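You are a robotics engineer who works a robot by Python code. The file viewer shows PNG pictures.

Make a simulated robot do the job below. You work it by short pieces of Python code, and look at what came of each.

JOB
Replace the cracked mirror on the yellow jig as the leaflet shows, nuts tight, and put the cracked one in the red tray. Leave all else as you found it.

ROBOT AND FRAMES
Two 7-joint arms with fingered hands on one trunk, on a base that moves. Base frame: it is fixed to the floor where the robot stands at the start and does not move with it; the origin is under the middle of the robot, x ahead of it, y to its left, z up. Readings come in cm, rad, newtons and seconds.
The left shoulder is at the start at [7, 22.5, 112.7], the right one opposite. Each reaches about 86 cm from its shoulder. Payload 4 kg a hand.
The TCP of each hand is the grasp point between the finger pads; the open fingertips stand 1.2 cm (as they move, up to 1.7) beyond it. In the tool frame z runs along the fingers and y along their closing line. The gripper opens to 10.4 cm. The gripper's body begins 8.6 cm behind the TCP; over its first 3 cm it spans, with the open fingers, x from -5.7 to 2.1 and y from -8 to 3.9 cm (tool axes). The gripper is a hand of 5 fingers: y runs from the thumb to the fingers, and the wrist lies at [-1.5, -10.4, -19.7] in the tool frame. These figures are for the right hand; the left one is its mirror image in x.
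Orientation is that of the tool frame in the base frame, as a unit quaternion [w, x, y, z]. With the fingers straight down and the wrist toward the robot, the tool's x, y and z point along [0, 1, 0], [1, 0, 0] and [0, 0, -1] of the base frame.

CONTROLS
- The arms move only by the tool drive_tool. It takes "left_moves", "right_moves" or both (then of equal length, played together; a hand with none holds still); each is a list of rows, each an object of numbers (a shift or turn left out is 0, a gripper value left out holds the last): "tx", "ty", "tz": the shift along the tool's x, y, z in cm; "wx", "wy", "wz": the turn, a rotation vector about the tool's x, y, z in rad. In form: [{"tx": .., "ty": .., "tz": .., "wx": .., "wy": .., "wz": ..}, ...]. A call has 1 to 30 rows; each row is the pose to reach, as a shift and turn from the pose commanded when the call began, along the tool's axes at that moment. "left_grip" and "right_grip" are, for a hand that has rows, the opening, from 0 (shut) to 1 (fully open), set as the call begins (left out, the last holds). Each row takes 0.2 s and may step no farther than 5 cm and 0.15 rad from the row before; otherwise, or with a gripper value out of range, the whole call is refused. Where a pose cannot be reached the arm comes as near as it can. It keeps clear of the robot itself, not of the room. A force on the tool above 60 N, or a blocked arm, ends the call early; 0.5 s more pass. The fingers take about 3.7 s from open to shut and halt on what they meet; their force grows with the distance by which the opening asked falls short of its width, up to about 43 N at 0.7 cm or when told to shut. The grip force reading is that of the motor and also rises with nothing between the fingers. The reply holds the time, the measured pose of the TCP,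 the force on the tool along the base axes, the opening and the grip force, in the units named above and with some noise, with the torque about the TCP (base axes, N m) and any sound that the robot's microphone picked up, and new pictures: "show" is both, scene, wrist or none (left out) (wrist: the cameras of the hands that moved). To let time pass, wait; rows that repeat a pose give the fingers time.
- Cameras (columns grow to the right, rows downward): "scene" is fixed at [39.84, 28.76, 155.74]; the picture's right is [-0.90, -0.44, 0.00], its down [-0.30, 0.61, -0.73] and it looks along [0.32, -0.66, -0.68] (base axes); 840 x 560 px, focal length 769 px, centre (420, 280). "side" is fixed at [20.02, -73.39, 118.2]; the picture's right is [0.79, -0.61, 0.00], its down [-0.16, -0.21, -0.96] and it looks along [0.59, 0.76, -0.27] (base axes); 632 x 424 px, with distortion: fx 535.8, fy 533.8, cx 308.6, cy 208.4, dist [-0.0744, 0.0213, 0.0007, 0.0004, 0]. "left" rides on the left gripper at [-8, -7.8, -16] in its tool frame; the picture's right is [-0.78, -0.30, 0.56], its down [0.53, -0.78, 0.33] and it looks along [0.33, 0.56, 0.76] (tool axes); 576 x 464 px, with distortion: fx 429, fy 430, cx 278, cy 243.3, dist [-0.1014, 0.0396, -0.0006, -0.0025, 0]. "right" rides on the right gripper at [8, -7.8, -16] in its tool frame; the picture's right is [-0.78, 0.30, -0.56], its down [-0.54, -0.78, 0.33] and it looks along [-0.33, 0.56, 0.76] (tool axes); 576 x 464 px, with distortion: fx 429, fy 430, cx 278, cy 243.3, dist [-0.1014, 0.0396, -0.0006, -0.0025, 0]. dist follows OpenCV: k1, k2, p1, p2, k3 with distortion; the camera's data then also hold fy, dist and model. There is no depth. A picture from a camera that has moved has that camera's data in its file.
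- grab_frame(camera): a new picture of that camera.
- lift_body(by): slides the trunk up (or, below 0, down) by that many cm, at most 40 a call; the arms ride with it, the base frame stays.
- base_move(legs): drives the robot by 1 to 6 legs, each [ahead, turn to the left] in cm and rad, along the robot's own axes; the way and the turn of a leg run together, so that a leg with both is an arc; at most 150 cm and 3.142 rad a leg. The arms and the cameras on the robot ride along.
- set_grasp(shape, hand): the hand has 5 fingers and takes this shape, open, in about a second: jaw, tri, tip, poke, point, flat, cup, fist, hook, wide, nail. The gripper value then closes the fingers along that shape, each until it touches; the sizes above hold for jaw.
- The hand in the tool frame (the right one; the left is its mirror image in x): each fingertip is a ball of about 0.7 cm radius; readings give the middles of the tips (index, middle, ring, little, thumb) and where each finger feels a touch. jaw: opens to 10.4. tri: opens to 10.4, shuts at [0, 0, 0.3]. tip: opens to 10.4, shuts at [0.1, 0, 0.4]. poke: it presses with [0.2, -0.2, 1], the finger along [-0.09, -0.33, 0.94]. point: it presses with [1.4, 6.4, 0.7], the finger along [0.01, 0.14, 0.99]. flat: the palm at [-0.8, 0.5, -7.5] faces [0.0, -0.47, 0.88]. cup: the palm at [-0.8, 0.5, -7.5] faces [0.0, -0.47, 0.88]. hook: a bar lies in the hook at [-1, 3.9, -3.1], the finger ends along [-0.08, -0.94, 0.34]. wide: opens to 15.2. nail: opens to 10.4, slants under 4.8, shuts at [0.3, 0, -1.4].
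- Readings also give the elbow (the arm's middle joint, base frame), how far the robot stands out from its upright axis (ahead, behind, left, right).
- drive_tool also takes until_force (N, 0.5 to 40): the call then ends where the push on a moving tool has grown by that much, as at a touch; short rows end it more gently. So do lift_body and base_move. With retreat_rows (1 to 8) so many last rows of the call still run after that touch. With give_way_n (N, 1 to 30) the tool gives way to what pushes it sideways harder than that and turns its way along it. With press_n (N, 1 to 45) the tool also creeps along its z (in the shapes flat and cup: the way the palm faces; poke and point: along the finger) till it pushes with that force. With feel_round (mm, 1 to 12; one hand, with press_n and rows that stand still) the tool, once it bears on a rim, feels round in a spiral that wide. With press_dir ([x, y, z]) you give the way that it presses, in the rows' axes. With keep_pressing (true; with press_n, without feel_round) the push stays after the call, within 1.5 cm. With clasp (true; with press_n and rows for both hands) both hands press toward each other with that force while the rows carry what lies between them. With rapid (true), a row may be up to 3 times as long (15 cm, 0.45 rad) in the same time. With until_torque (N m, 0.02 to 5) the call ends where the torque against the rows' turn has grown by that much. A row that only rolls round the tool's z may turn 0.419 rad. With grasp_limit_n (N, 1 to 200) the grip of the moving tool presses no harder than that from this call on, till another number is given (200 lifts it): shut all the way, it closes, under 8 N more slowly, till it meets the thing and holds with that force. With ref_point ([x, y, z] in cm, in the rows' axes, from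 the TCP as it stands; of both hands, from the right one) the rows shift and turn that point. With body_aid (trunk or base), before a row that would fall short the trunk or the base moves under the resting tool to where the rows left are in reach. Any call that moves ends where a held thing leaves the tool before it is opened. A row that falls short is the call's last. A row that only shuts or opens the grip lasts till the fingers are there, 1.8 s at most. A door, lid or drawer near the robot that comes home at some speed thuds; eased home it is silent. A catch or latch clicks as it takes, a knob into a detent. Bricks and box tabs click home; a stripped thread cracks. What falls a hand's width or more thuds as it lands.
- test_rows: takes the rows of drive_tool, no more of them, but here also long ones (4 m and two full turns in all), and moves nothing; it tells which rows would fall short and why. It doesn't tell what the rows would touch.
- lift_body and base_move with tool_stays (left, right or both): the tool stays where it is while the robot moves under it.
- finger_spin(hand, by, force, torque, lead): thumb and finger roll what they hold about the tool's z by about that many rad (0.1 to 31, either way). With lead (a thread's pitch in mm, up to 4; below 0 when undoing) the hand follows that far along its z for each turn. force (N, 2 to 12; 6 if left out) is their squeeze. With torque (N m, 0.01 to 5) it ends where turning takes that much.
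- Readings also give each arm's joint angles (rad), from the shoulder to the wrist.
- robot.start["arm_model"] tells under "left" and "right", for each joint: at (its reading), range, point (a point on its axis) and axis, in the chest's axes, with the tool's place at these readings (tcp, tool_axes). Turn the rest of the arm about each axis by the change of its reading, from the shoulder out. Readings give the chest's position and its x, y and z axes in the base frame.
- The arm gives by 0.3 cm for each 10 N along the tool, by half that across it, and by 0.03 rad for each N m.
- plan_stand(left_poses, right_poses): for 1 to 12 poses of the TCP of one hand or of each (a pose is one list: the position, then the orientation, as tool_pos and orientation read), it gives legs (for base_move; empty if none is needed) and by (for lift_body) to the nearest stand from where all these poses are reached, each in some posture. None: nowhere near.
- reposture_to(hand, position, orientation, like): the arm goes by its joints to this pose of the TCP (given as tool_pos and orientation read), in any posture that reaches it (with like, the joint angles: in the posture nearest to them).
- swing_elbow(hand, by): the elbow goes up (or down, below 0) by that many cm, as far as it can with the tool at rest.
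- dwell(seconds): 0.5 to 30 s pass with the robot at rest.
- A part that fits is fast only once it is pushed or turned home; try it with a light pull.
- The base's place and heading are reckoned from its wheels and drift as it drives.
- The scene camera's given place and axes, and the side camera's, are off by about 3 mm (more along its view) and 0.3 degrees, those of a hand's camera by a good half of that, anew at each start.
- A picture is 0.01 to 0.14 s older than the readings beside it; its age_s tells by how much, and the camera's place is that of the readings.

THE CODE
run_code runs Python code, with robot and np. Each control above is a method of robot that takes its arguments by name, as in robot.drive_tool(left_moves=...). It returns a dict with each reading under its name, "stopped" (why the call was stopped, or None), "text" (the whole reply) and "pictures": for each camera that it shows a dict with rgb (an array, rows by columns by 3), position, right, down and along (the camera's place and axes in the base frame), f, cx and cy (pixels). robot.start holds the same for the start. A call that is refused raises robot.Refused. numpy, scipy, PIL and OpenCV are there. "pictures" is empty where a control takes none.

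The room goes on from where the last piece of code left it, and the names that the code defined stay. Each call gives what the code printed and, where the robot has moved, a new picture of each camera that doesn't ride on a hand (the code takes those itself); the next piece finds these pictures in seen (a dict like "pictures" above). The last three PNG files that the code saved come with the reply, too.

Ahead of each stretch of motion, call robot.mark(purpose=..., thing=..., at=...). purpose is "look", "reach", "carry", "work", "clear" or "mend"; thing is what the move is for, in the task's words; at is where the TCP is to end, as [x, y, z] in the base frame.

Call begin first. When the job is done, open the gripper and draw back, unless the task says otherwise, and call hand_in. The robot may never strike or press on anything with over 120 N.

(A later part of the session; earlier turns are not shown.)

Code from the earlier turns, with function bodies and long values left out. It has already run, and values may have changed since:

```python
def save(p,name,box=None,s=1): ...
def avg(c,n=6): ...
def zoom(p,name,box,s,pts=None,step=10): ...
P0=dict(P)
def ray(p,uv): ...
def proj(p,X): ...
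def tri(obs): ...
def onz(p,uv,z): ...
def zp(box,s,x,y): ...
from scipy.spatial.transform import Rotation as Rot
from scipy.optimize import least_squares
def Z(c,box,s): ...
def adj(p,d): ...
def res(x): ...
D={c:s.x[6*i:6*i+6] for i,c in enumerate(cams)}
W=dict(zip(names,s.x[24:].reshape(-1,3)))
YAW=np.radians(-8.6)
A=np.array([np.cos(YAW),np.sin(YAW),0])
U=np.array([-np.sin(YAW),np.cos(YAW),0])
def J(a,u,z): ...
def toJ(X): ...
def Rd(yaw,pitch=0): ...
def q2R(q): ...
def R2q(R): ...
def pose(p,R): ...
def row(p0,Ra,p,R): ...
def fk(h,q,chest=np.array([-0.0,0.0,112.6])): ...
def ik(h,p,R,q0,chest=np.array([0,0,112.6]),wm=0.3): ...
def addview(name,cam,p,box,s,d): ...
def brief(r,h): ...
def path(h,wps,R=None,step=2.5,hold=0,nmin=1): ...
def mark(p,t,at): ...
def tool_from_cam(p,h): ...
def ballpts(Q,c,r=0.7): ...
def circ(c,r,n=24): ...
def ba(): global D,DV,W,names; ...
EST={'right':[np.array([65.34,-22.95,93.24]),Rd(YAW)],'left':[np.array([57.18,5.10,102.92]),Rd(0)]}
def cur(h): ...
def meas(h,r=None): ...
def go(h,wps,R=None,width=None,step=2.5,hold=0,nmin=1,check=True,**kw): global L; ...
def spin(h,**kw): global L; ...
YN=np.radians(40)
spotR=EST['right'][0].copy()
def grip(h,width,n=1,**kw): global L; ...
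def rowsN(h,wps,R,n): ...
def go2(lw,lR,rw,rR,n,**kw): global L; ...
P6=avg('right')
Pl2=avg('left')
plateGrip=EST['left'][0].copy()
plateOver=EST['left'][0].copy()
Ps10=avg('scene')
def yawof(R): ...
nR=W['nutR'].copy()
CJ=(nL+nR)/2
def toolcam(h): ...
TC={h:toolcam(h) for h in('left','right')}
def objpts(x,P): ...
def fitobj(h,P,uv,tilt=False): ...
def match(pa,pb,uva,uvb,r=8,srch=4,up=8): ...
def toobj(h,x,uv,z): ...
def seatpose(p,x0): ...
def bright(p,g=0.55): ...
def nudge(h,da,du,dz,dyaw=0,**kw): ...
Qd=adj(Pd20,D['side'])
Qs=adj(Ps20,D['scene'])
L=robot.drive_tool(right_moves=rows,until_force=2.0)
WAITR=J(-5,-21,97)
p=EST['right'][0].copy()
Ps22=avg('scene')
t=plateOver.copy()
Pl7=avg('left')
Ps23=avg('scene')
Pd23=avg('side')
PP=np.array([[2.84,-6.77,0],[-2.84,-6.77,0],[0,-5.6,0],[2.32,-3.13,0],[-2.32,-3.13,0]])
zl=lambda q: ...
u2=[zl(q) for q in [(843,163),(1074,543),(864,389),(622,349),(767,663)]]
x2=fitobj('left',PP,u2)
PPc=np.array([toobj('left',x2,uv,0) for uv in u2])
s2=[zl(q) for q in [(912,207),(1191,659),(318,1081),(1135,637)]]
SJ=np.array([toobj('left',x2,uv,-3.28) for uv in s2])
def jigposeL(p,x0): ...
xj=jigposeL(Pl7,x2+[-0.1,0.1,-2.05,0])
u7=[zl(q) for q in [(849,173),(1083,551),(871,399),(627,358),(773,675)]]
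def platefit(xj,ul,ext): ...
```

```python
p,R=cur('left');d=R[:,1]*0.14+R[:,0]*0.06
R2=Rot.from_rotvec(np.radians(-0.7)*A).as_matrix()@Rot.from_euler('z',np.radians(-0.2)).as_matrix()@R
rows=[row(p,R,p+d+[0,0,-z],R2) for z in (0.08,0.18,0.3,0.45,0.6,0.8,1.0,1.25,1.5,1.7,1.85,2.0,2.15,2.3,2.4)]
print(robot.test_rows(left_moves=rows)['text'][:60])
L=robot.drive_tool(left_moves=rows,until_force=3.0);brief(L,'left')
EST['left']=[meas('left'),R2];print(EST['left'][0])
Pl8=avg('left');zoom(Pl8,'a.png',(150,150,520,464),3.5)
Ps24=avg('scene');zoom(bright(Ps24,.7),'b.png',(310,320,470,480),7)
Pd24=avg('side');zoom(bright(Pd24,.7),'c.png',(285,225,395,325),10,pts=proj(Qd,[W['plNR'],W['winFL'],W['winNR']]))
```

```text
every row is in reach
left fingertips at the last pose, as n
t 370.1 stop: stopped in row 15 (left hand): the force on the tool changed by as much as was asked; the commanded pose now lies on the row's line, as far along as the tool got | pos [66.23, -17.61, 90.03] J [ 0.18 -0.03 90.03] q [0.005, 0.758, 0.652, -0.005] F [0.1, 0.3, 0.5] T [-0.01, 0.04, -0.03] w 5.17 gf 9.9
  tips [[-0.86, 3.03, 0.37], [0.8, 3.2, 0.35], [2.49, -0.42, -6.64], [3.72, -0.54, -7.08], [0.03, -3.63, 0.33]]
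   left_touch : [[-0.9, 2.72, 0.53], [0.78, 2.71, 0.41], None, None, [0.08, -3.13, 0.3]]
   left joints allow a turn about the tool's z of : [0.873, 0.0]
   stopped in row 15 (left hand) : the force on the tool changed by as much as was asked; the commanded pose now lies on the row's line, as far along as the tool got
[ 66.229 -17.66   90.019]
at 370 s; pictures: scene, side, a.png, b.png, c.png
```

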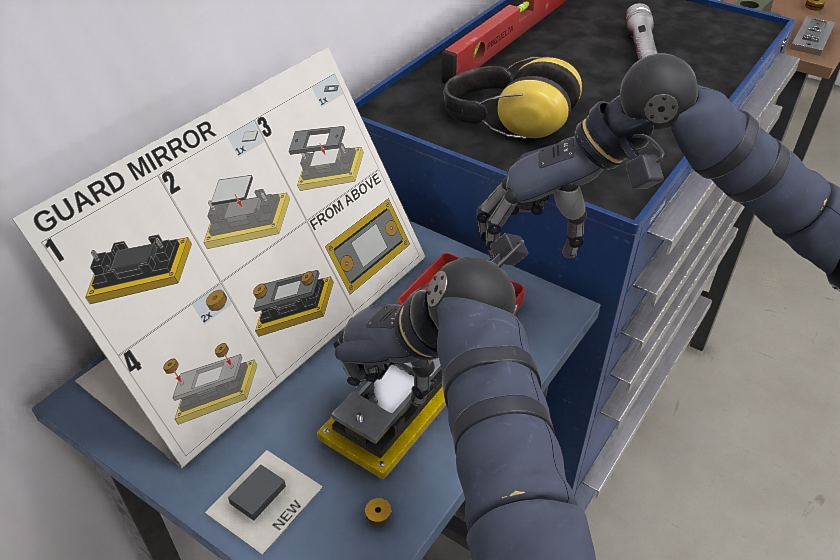

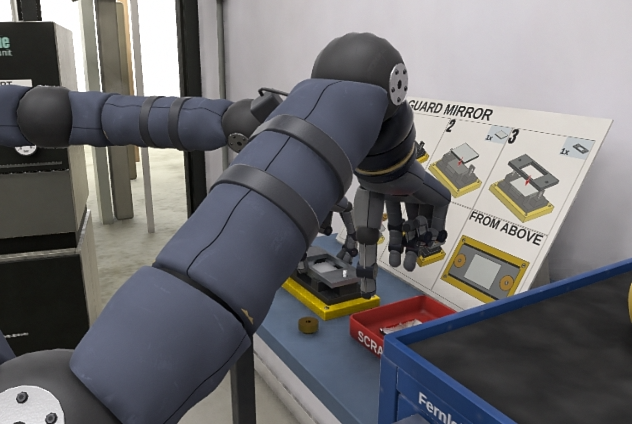

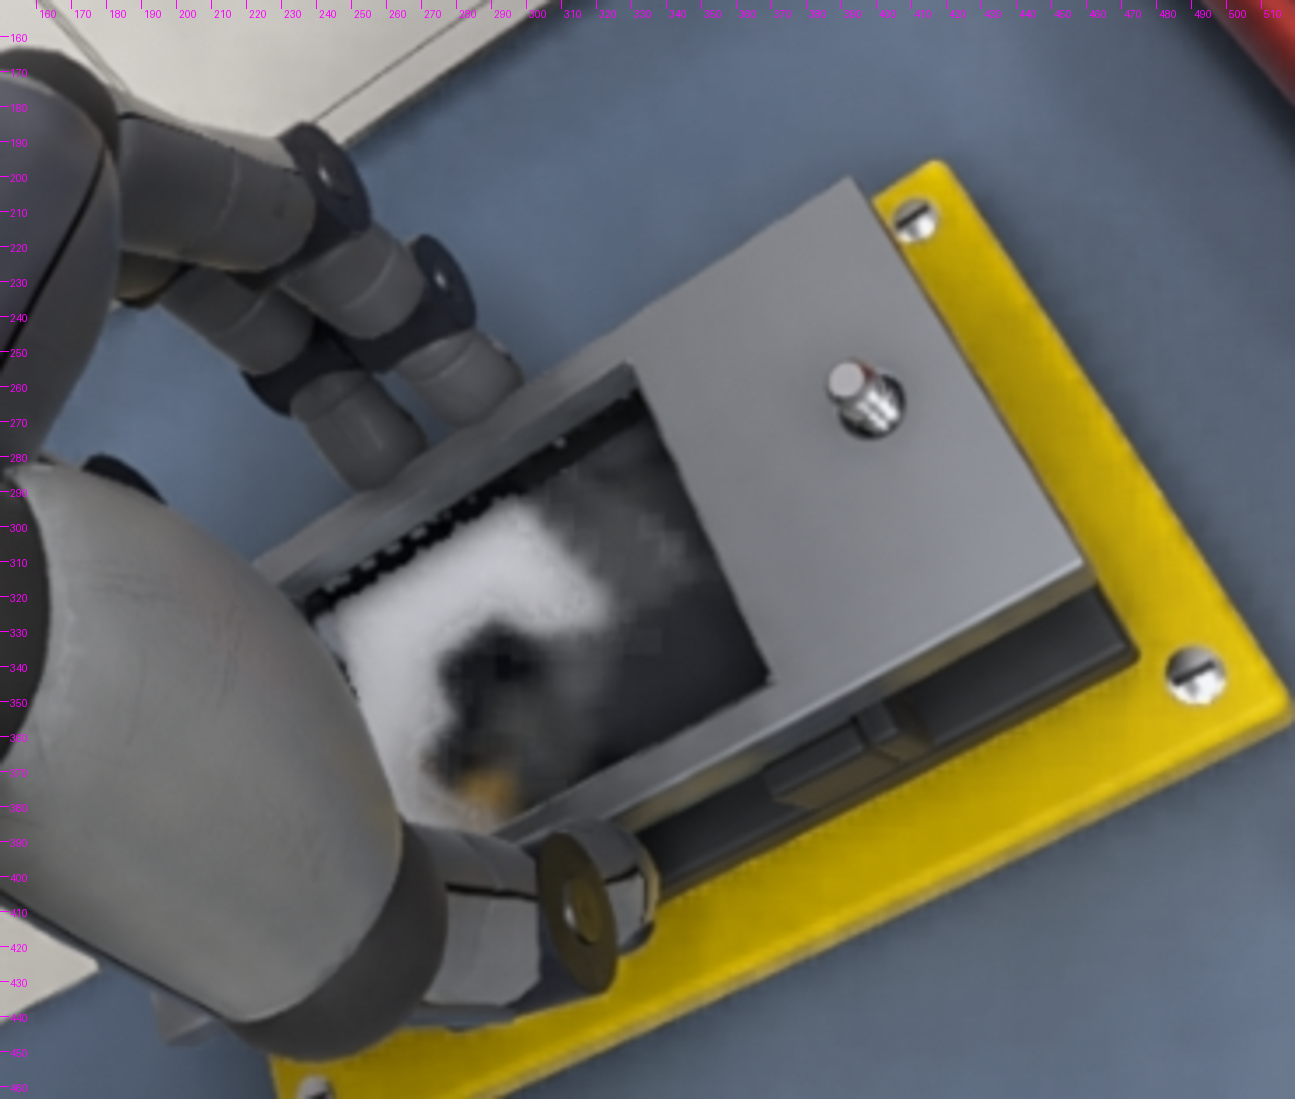

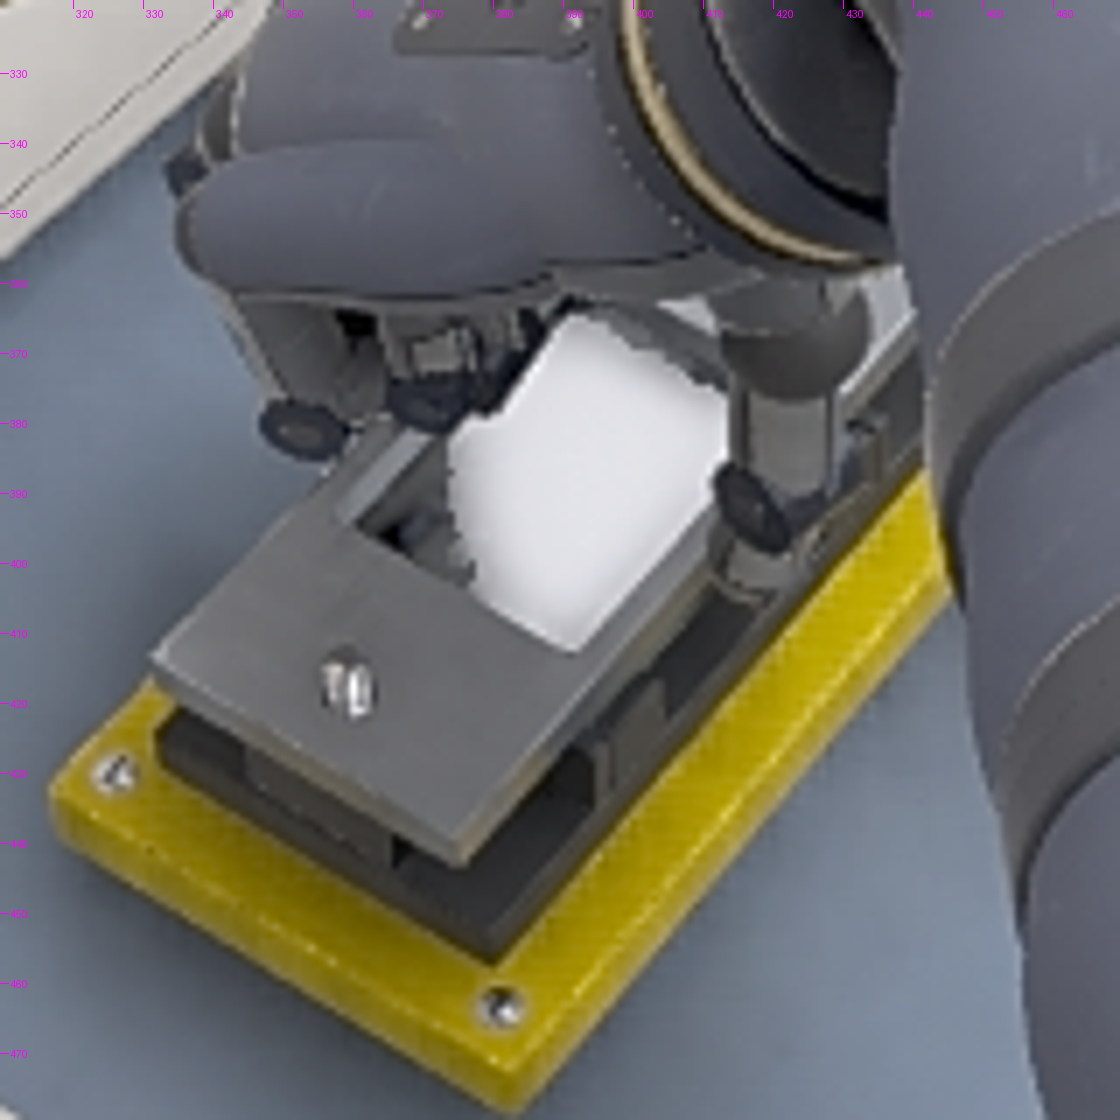

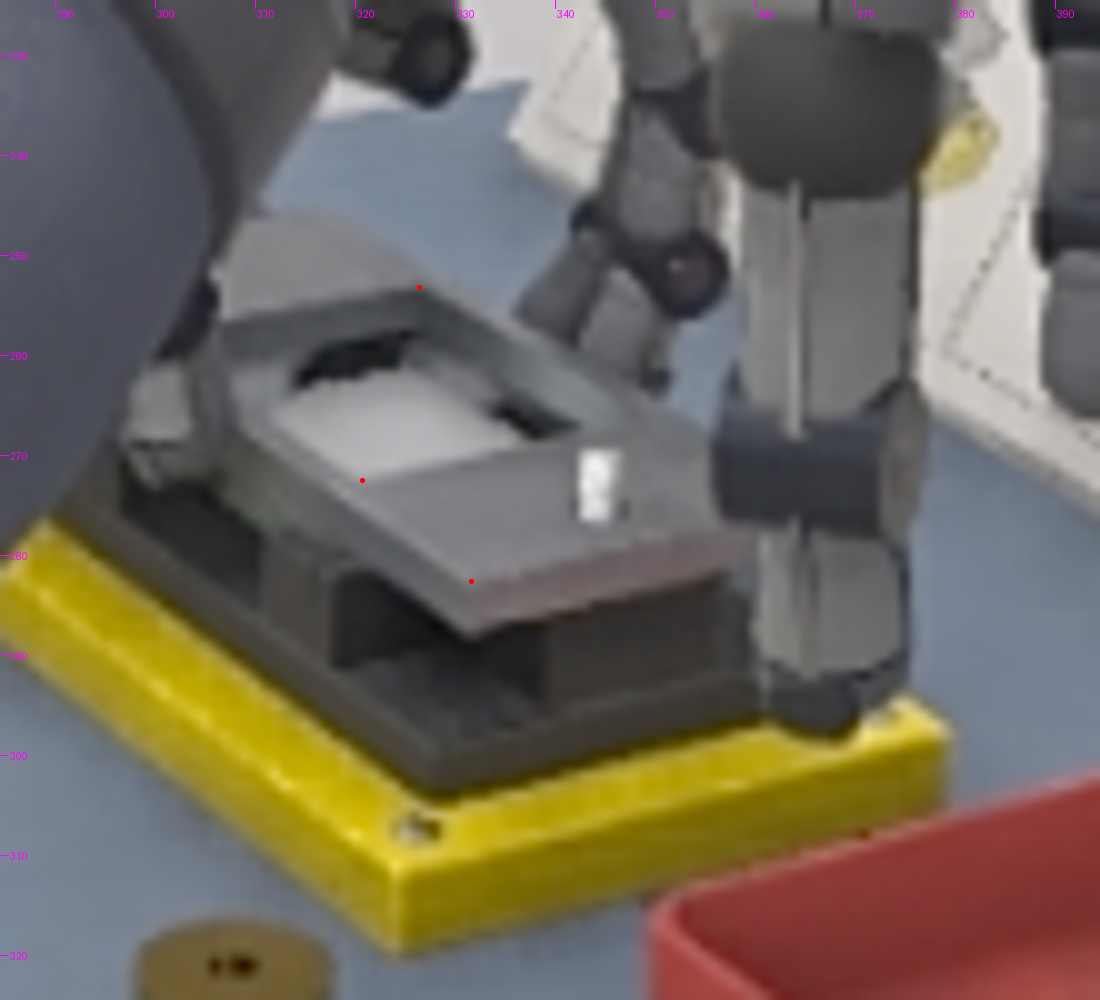

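```python
mark('clear','cover plate',[55,19,102])
grip('left',7.2)
L=robot.set_grasp(shape='tip',hand='right')
p=EST['left'][0].copy()
mark('reach','right nut',spotR)
go2([p+[0,0,4],J(-1.5,5,96.5),J(-8,19,100),[55,19,102]],Rd(YAW),[J(-6.5,-15,95.5),J(-7.7,-9.6,92),spotR+[0,0,2.2]],Rd(YN),22,right_grip=3.9/10.4)
print(L['right_elbow'])
P25=avg('right');zoom(P25,'a.png',(190,240,350,400),6)
Ps25=avg('scene');zoom(bright(Ps25,.7),'b.png',(310,320,520,480),6)
```

```text
t 371.6 stop: None | pos [66.21, -17.63, 89.99] J [ 0.16 -0.06 89.99] q [0.005, 0.758, 0.652, -0.005] F [0.1, -0.7, -0.5] T [0.01, -0.03, 0.0] w 7.32 gf 0.1
  tips [[-0.97, 4.31, 0.43], [0.87, 4.26, 0.42], [2.54, -0.52, -5.69], [3.69, -0.79, -6.28], [-0.01, -4.39, 0.31]]
   left_mean force : [-0.01, 0.23, 0.5]
   right_mean force : [0.25, -0.07, 0.08]
   left joints allow a turn about the tool's z of : [0.873, 0.0]
t 377.6 stop: None | pos [54.95, 18.79, 102.1] J [-16.42  34.27 102.1 ] q [-0.001, 0.758, 0.652, 0.0] F [0.1, -0.9, -0.2] T [0.04, -0.03, -0.03] w 7.32 gf 0.0
  tips [[-0.97, 4.31, 0.43], [0.87, 4.26, 0.42], [2.55, -0.71, -5.47], [3.63, -0.86, -6.22], [-0.01, -4.39, 0.31]]
   left joints allow a turn about the tool's z of : [3.316, -2.618]
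   right joints allow a turn about the tool's z of : [1.396, -2.793]
  meas [ 55.04  18.82 102.07] est [ 55.  19. 102.]
t 377.6 stop: None | pos [56.97, -25.25, 88.6] J [-7.84 -8.97 88.6 ] q [0.001, 0.421, 0.907, 0.001] F [0.6, -0.9, 0.2] T [-0.01, 0.0, 0.02] w 3.99 gf 0.1
  tips [[0.02, 2.61, 0.43], [-0.92, -0.34, -4.71], [-2.61, -0.67, -5.5], [-3.6, -0.8, -6.24], [-0.1, -2.68, 0.31]]
   left joints allow a turn about the tool's z of : [3.316, -2.618]
   right joints allow a turn about the tool's z of : [1.396, -2.793]
  meas [ 57.   -25.29  88.71] est [ 57.06 -25.22  88.76]
[24.41, -44.36, 95.43]
at 378 s; pictures: scene, side, a.png, b.png
```

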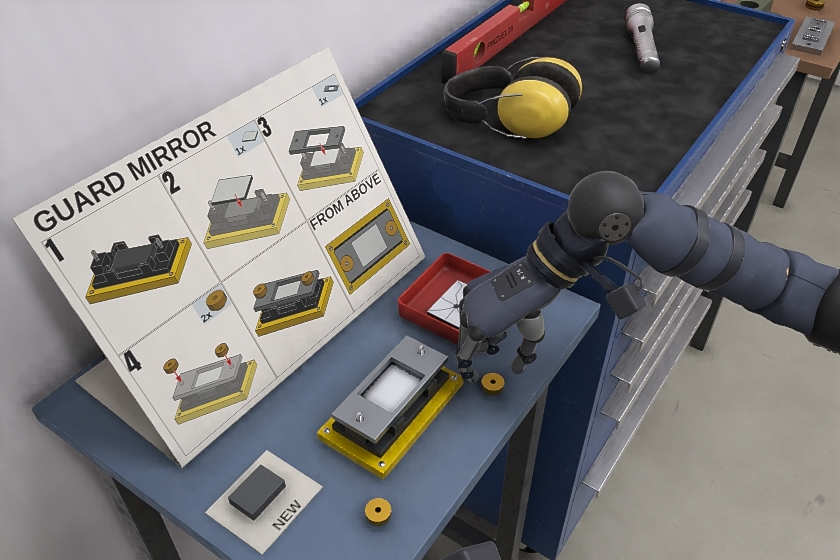

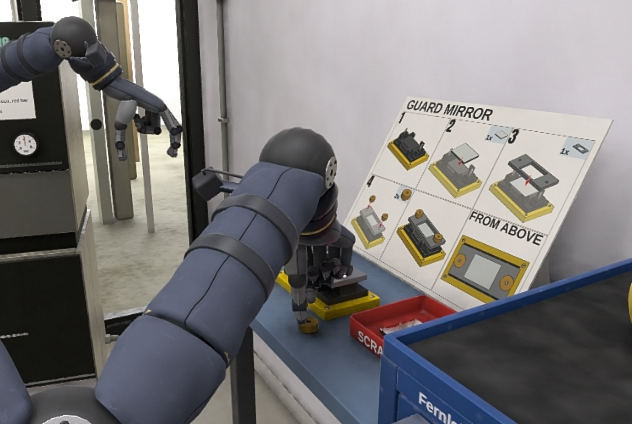

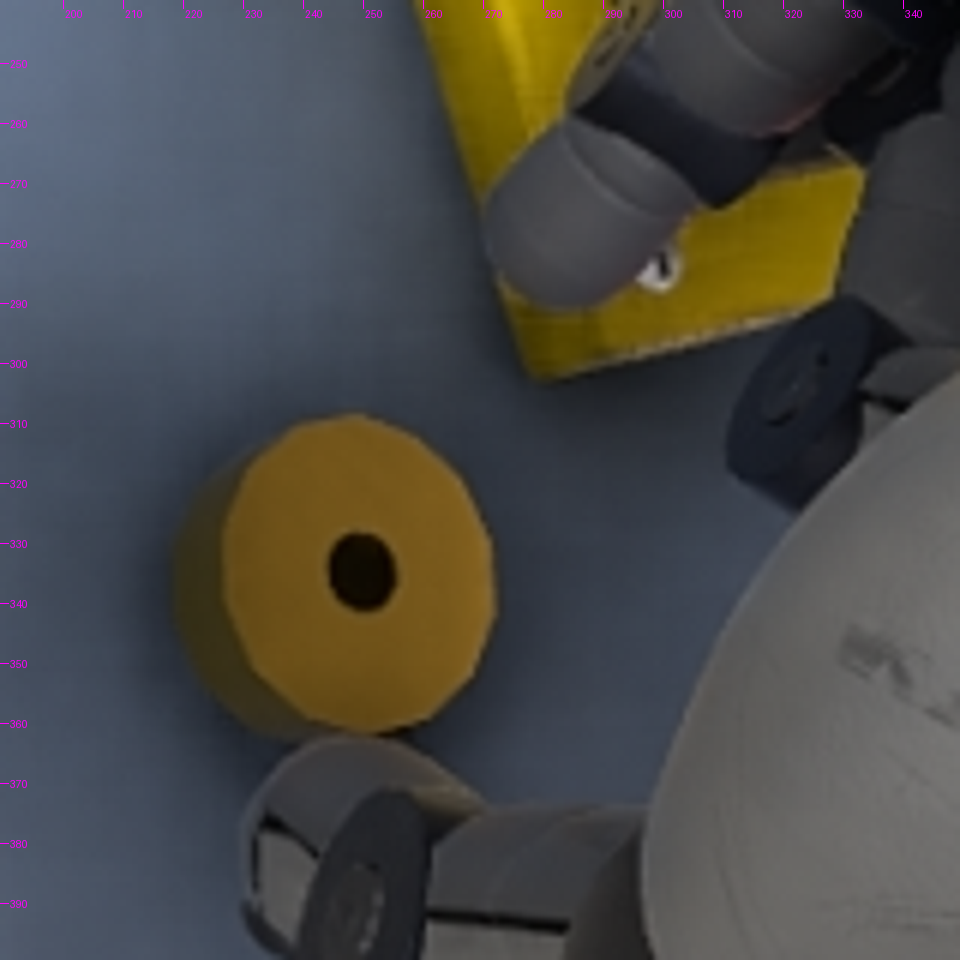

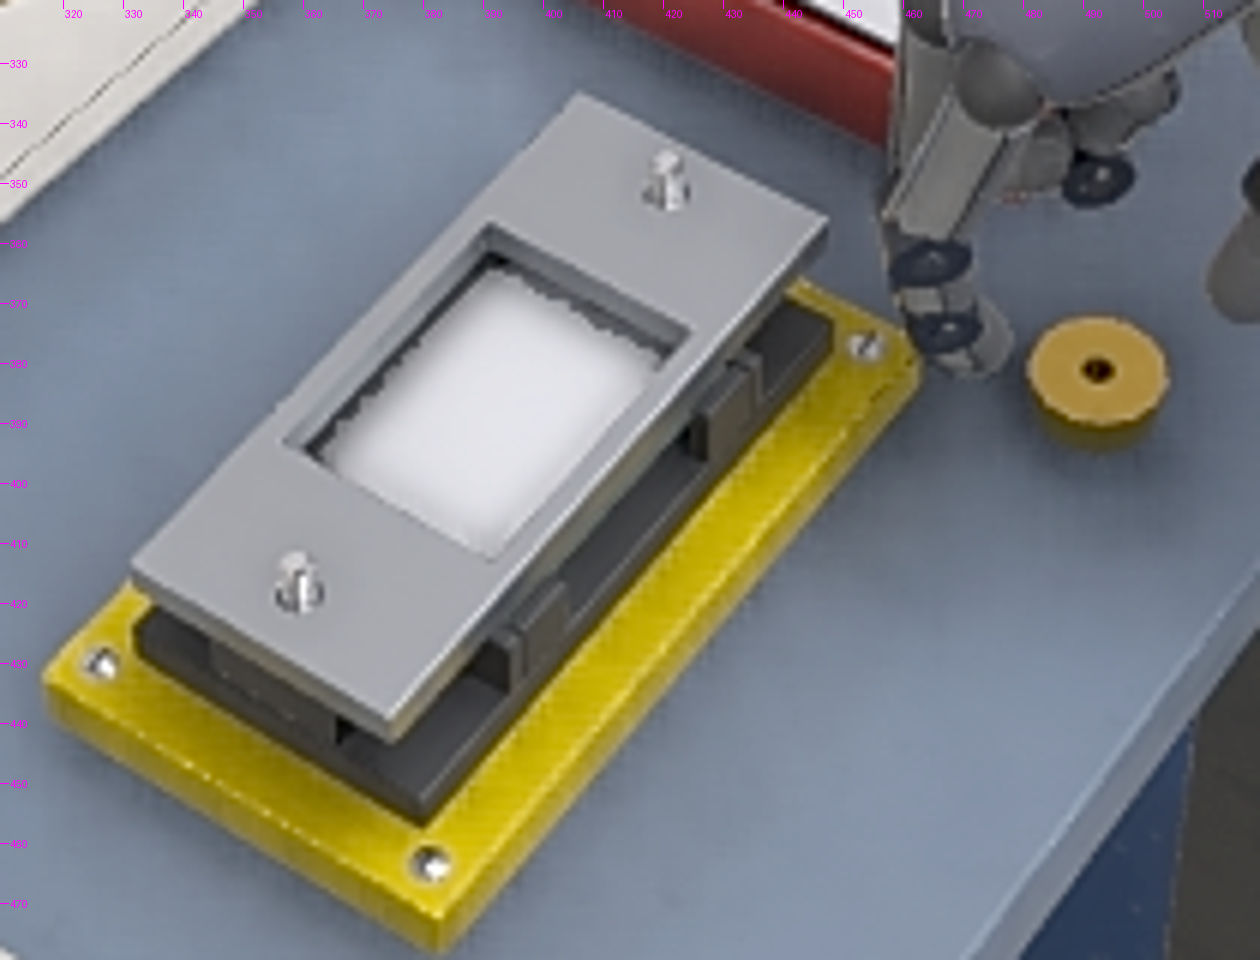

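```python
def tool_onz(uv,z,h='right'):
    o,v=ray(TC[h],uv);q=o+v*(-z-o[2])/v[2];return np.array([q[1],q[0],z]) # a,u,z up
def holec(p,uv0,r=11):
    u0,v0=int(round(uv0[0])),int(round(uv0[1]))
    g=p['rgb'][v0-r:v0+r+1,u0-r:u0+r+1,0].astype(float)
    yy,xx=np.mgrid[-r:r+1,-r:r+1];rr=np.hypot(xx,yy)
    bg=np.median(g[(rr>r-1.5)&(rr<=r)]);lo=np.percentile(g[rr<3.5],80)
    w=np.clip((bg-g)/(bg-lo),0,1);w[w<0.3]=0;w[rr>r]=0
    return np.array([u0+(w*xx).sum()/w.sum(),v0+(w*yy).sum()/w.sum()])
uv=holec(P25,(250,335));q=tool_onz(uv,-1.97);print(uv,q)
uv6=holec(P6,(273,325));print(uv6,tool_onz(uv6,0.18))
assert np.abs(q[:2]).max()<0.3
EST['right'][0]=np.array([57.0,-25.27,88.68])
nudge('right',q[0]+0.03,q[1],-2.17,step=0.8)
P26=avg('right');uv=holec(P26,(272,324));print(uv,tool_onz(uv,0.2));zoom(P26,'a.png',(190,240,350,400),6)
```

```text
[249.824 334.93 ] [-0.126 -0.109 -1.97 ]
[272.912 325.363] [-0.104 -0.024  0.18 ]
t 378.7 stop: None | pos [57.09, -25.42, 86.48] J [-7.69 -9.12 86.48] q [0.001, 0.421, 0.907, 0.001] F [0.5, -0.1, 0.4] T [0.04, -0.03, 0.01] w 3.99 gf 0.0
  tips [[0.02, 2.61, 0.43], [-0.92, -0.34, -4.71], [-2.61, -0.67, -5.5], [-3.6, -0.8, -6.24], [-0.1, -2.68, 0.31]]
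   right joints allow a turn about the tool's z of : [1.571, -2.793]
  meas [ 57.02 -25.35  86.49] est [ 57.   -25.42  86.51]
[272.911 324.161] [-0.063  0.006  0.2  ]
at 379 s; pictures: scene, side, a.png
```

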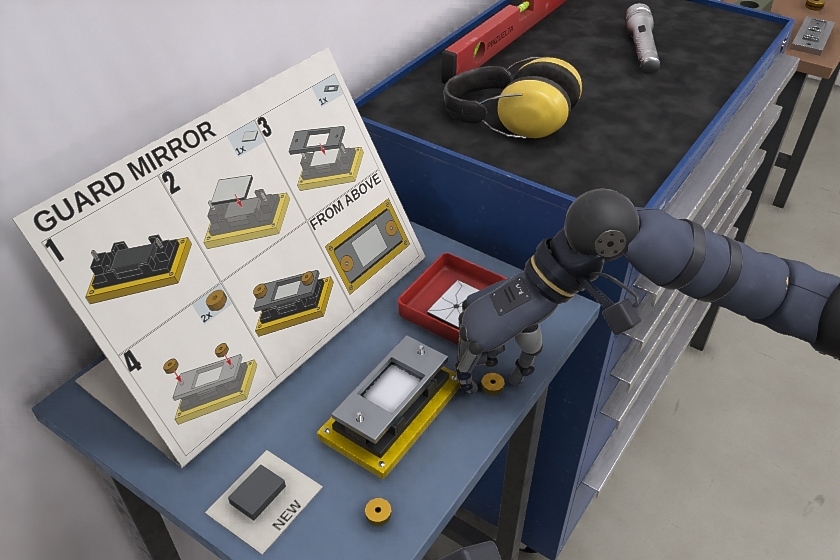

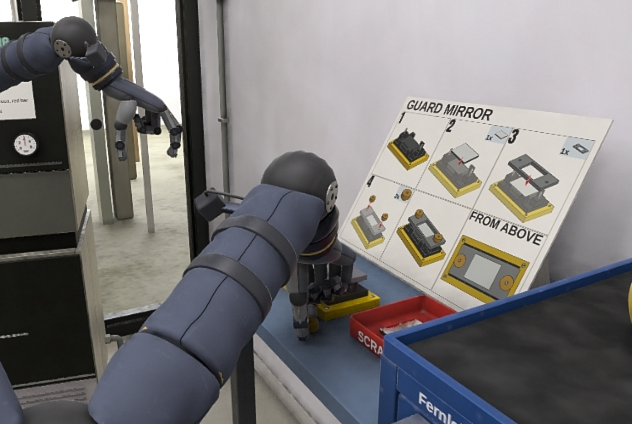

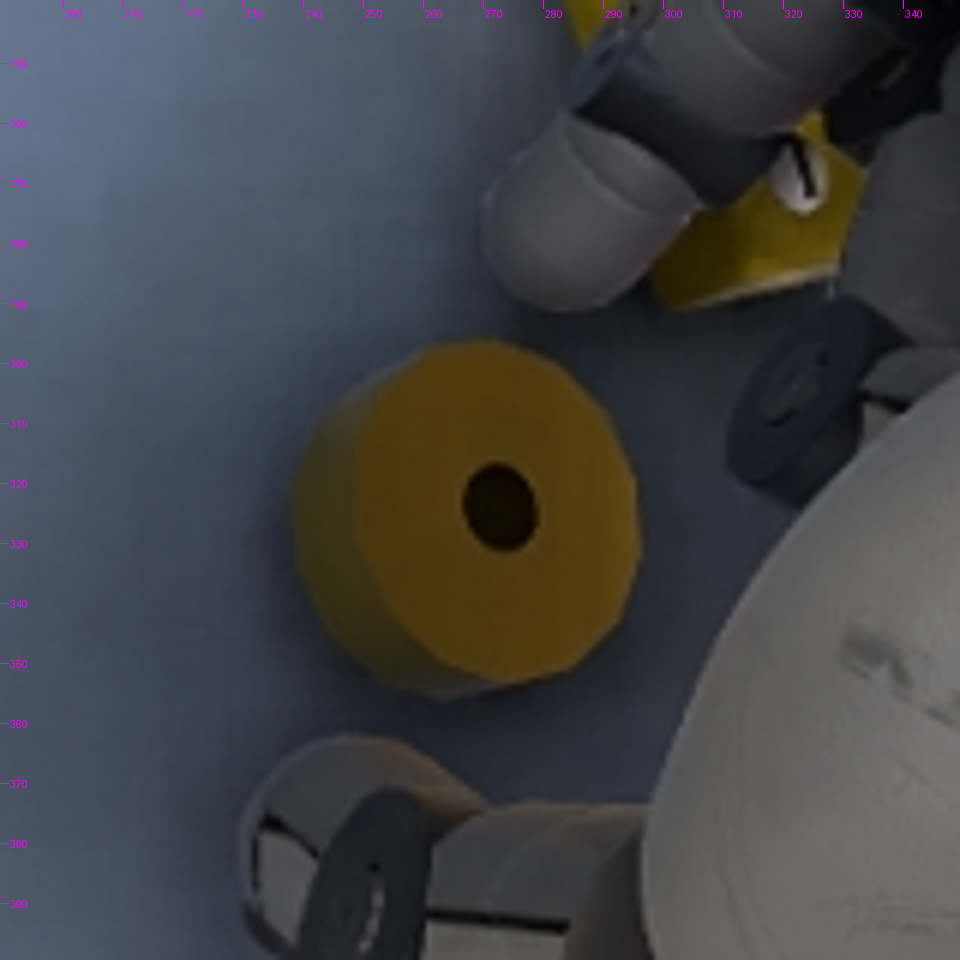

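```python
grip('right',1.0,grasp_limit_n=6)
assert L['right_touch'][0] is not None and L['right_touch'][4] is not None
P27=avg('right');zoom(P27,'a.png',(190,240,350,400),6)
p=EST['right'][0].copy()
mark('carry','right nut',[nR[0],nR[1],91.6])
go('right',[p+[0,0,3.5],J(-5.5,-8,93),J(-1.5,-6.2,93.8),[nR[0]+0.05,nR[1]+0.04,92.5]],Rd(YN),step=1.4)
P28=avg('right');zoom(bright(P28,.7),'b.png',(110,200,370,440),5,pts=proj(adj(P28,D['right']),[W[k] for k in ['plNR','winNR','scrNR','winFR']]))
Ps28=avg('scene');Pd28=avg('side')
zoom(bright(Pd28,.7),'c.png',(305,220,390,295),12,pts=proj(Qd,[[nR[0],nR[1],z] for z in (89.9,90.8,91.2,92.7)]))
```

```text
t 379.8 stop: None | pos [57.09, -25.42, 86.52] J [-7.69 -9.12 86.52] q [0.001, 0.421, 0.907, 0.001] F [-0.6, 0.4, 0.4] T [0.01, -0.01, -0.01] w 2.39 gf 5.8
  tips [[-0.05, 1.67, 0.3], [-0.98, -0.33, -5.26], [-2.52, -0.7, -5.92], [-3.63, -0.7, -6.57], [-0.03, -1.76, 0.13]]
   left_mean force : [-0.2, -0.3, 0.07]
   right_mean force : [0.17, 0.24, 0.02]
   right_touch : [[0.04, 1.17, 0.26], None, None, None, [0.02, -1.23, 0.21]]
   right joints allow a turn about the tool's z of : [1.571, -2.793]
t 382.8 stop: None | pos [65.3, -23.01, 92.57] J [ 0.07 -5.51 92.57] q [0.001, 0.421, 0.907, 0.0] F [0.5, -0.3, -0.4] T [-0.05, -0.01, -0.02] w 2.39 gf 6.2
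  tips [[-0.05, 1.67, 0.3], [-0.77, -0.33, -5.74], [-2.49, -0.49, -6.49], [-3.64, -0.63, -6.99], [-0.03, -1.76, 0.13]]
   right_touch : [[-0.03, 1.19, 0.32], None, None, None, [0.0, -1.18, 0.24]]
   right joints allow a turn about the tool's z of : [2.793, -1.222]
  meas [ 65.27 -23.07  92.55] est [ 65.24 -23.07  92.5 ]
at 383 s; pictures: scene, side, a.png, b.png, c.png
```

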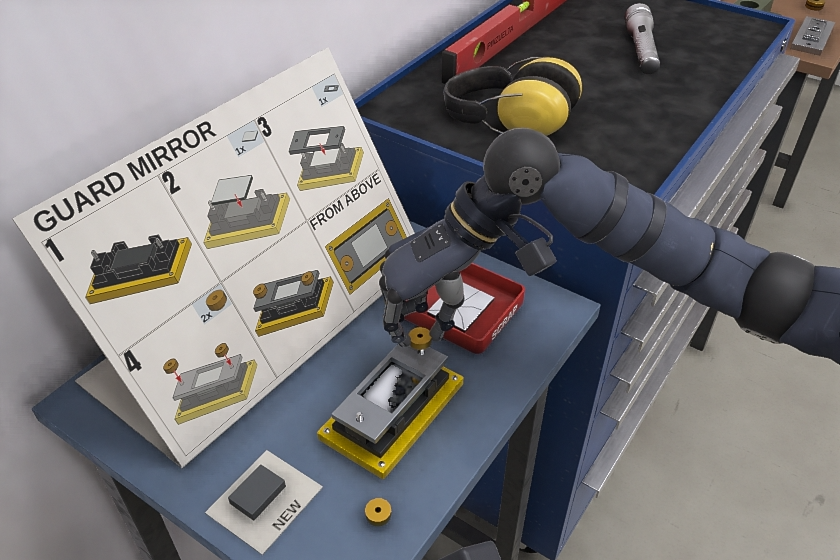

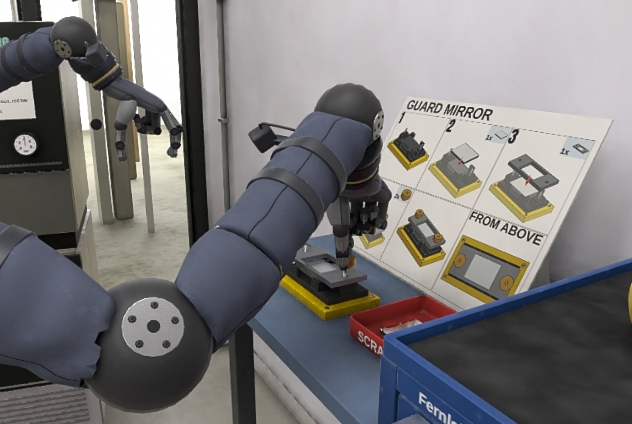

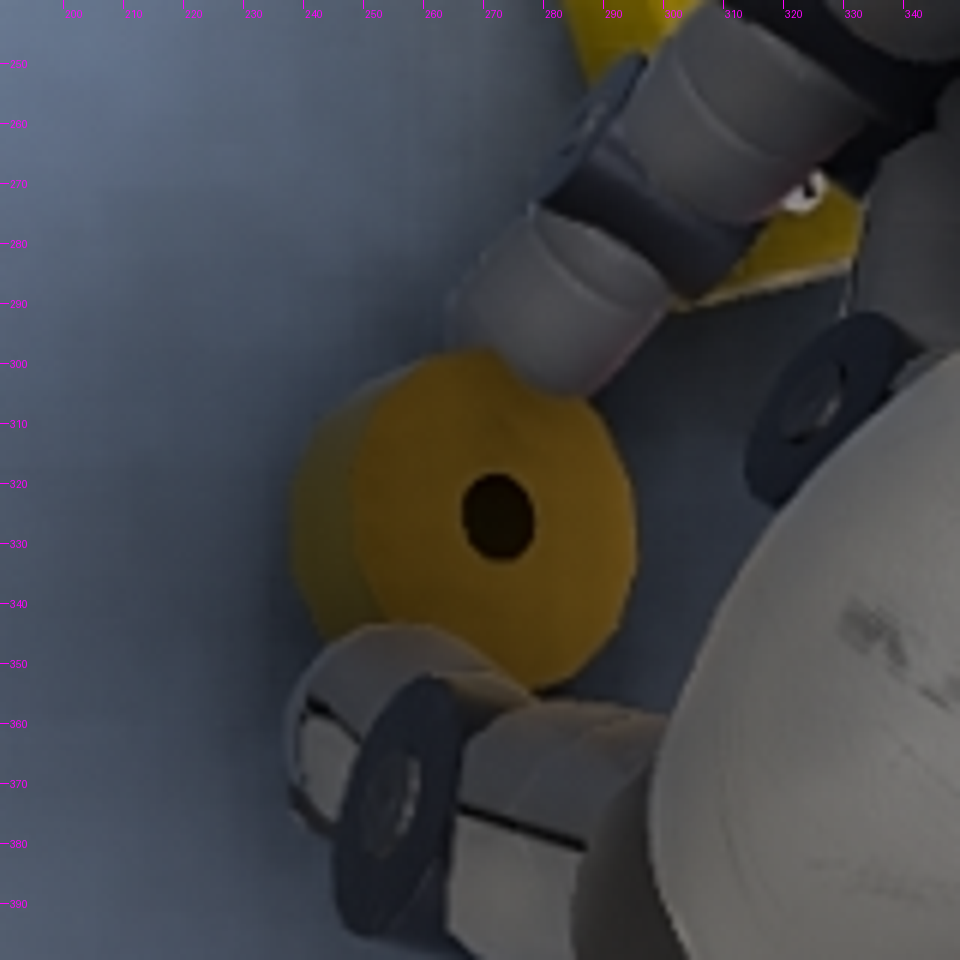

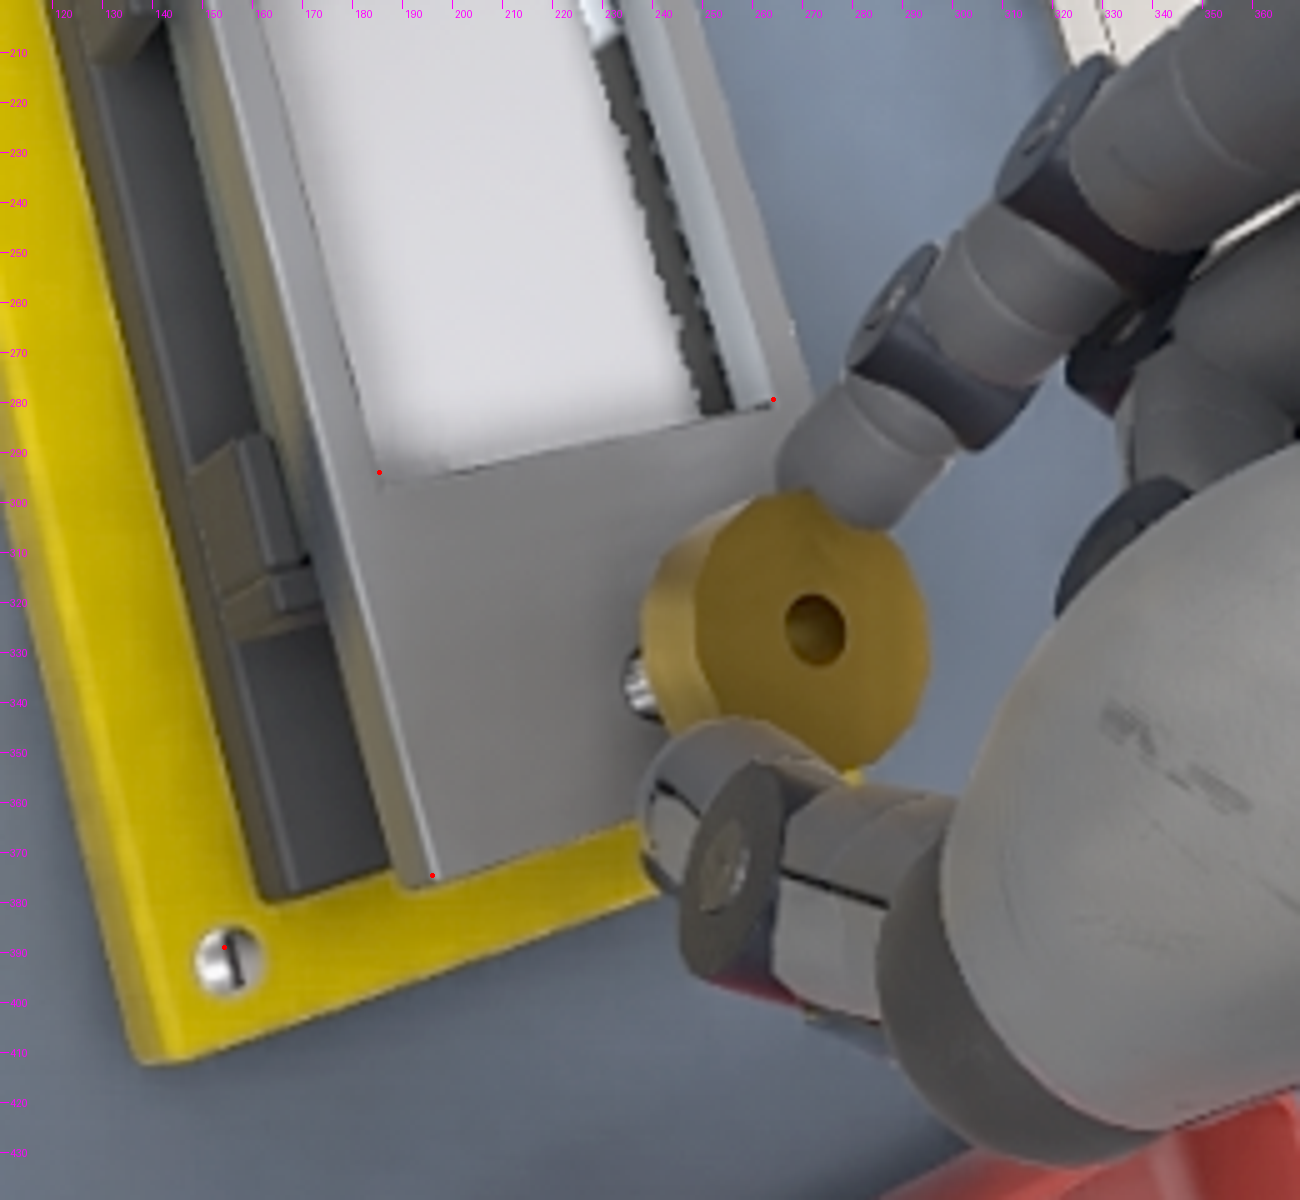

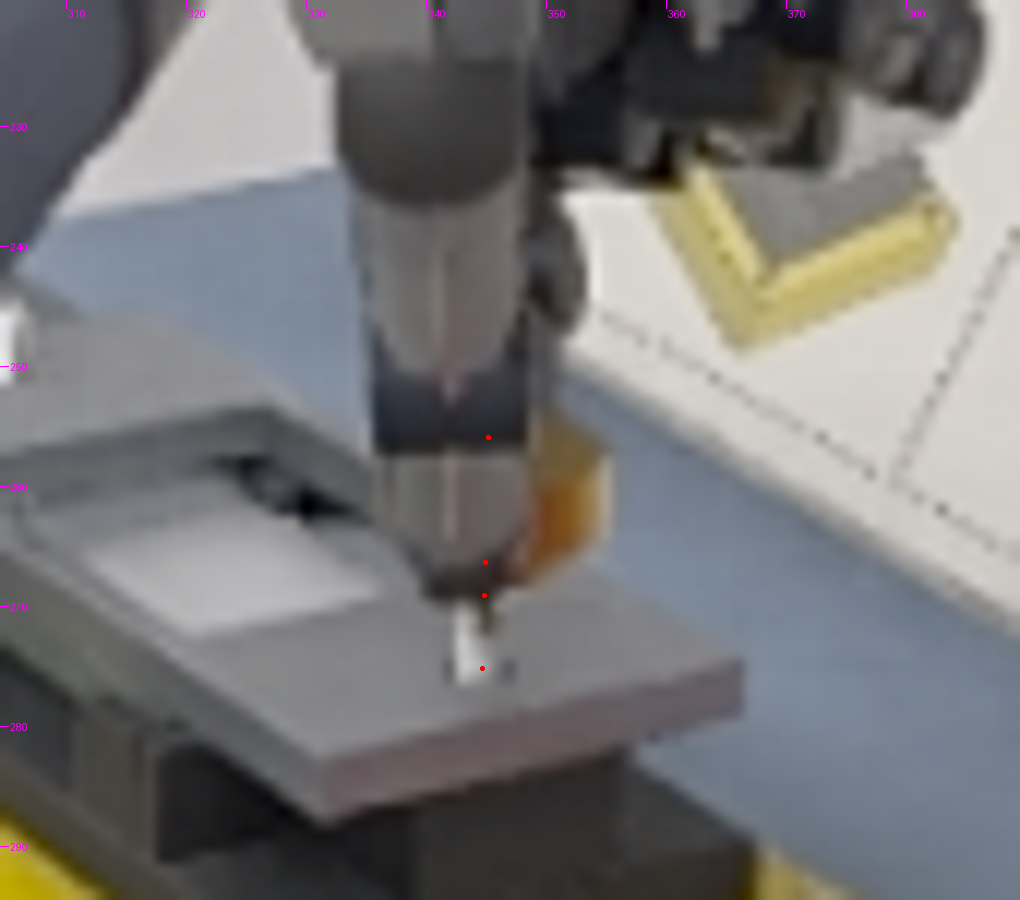

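```python
def fixcam(p,obs):
    q0=adj(p,D['right'])
    def mk(d):
        q=dict(q0);q['position']=q0['position']+d;return q
    s=least_squares(lambda d:np.r_[np.concatenate([(proj(mk(d),X)[0]-uv)/sg for X,uv,sg in obs]),d/0.08],np.zeros(3))
    print('cam shift',s.x,s.fun.round(1));return mk(s.x)
zz=lambda x,y:zp((110,200),5,x,y)
Q=fixcam(P28,[(W['scrNR'],zz(229,962),0.7),(W['plNR'],zz(438,882),1),(W['winFR'],zz(776,404),1),(W['winNR'],zz(381,486),1)])
uvr=holec(P28,(272.5,325.5));uvs=holec(Ps28,(420,336),r=5);uvs0=holec(P0['scene'],(420.5,343),r=5)
off=proj(Qs,nR)[0]-uvs0;print(uvr,uvs,uvs0,off)
X,e=tri([(Q,uvr),(Qs,uvs+off)]);print(X,e,X-nR)
for z in (92.7,92.8): print(z,onz(Q,uvr,z)-nR,onz(Qs,uvs+off,z)-nR)
zoom(bright(Ps28,.7),'a.png',(395,315,450,365),18,pts=proj(Qs,[[nR[0],nR[1],z] for z in (89.9,90.8,91.35,92.75)])-off)
```

```text
cam shift [ 0.012  0.101 -0.009] [-0.4 -1.2 -0.3  0.8  0.2  0.8  0.4 -0.7  0.1  1.3 -0.1]
[272.69  325.493] [419.822 337.926] [420.735 343.197] [-0.14  -0.169]
[ 65.36 -23.11  92.28] [array([-2.3,  0.3]), array([-0.5, -0.8])] [0.173 0.    0.926]
92.7 [-0.007  0.     1.346] [-0.097  0.42   1.346]
92.8 [-0.077  0.01   1.446] [-0.137  0.51   1.446]
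at 383 s; pictures: a.png
```

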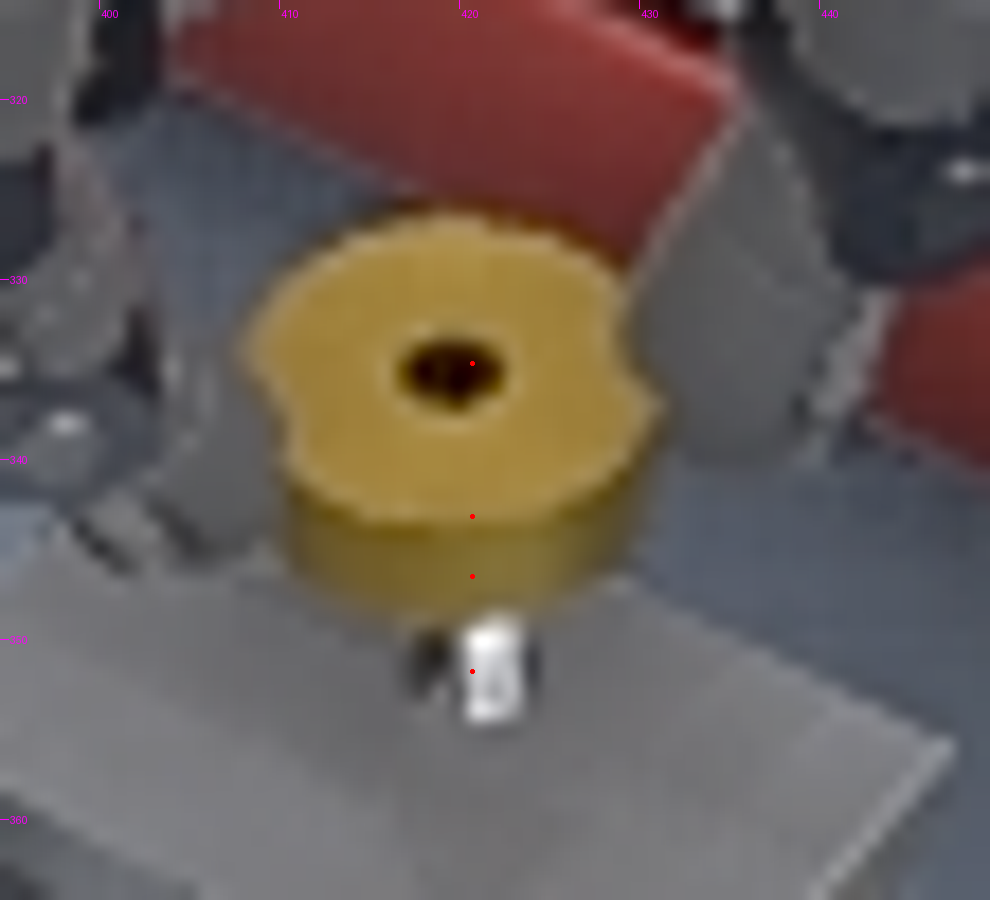

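```python
uvs=np.array(zp((395,315),18,452,373));uvs0=np.array(zp((310,320),8,888,187));off=proj(Qs,nR)[0]-uvs0;print(off)
X,e=tri([(Q,uvr),(Qs,uvs+off)]);print(X,e,X-nR)
for z in (92.55,92.65,92.75): print(z,onz(Q,uvr,z)-nR,onz(Qs,uvs+off,z)-nR)
zoom(bright(P0['scene'],.7),'a.png',(395,315,450,365),18,pts=proj(Qs,[[nR[0],nR[1],z] for z in (89.9,90.8,91.35,92.75)])-off)
zoom(bright(P28,.7),'b.png',(222,290,305,362),13,pts=proj(Q,circ([nR[0],nR[1],89.88],0.4)+circ(X,1.28,40)+circ(X-[0,0,1.05],1.28,40)))
```

```text
[0.095 0.153]
[ 65.3  -23.12  92.55] [array([0.1, 0. ]), array([0.1, 0. ])] [ 0.113 -0.01   1.196]
92.55 [ 0.093 -0.01   1.196] [ 0.113 -0.02   1.196]
92.65 [0.023 0.    1.296] [0.073 0.06  1.296]
92.75 [-0.047  0.     1.396] [0.033 0.14  1.396]
at 383 s; pictures: a.png, b.png
```

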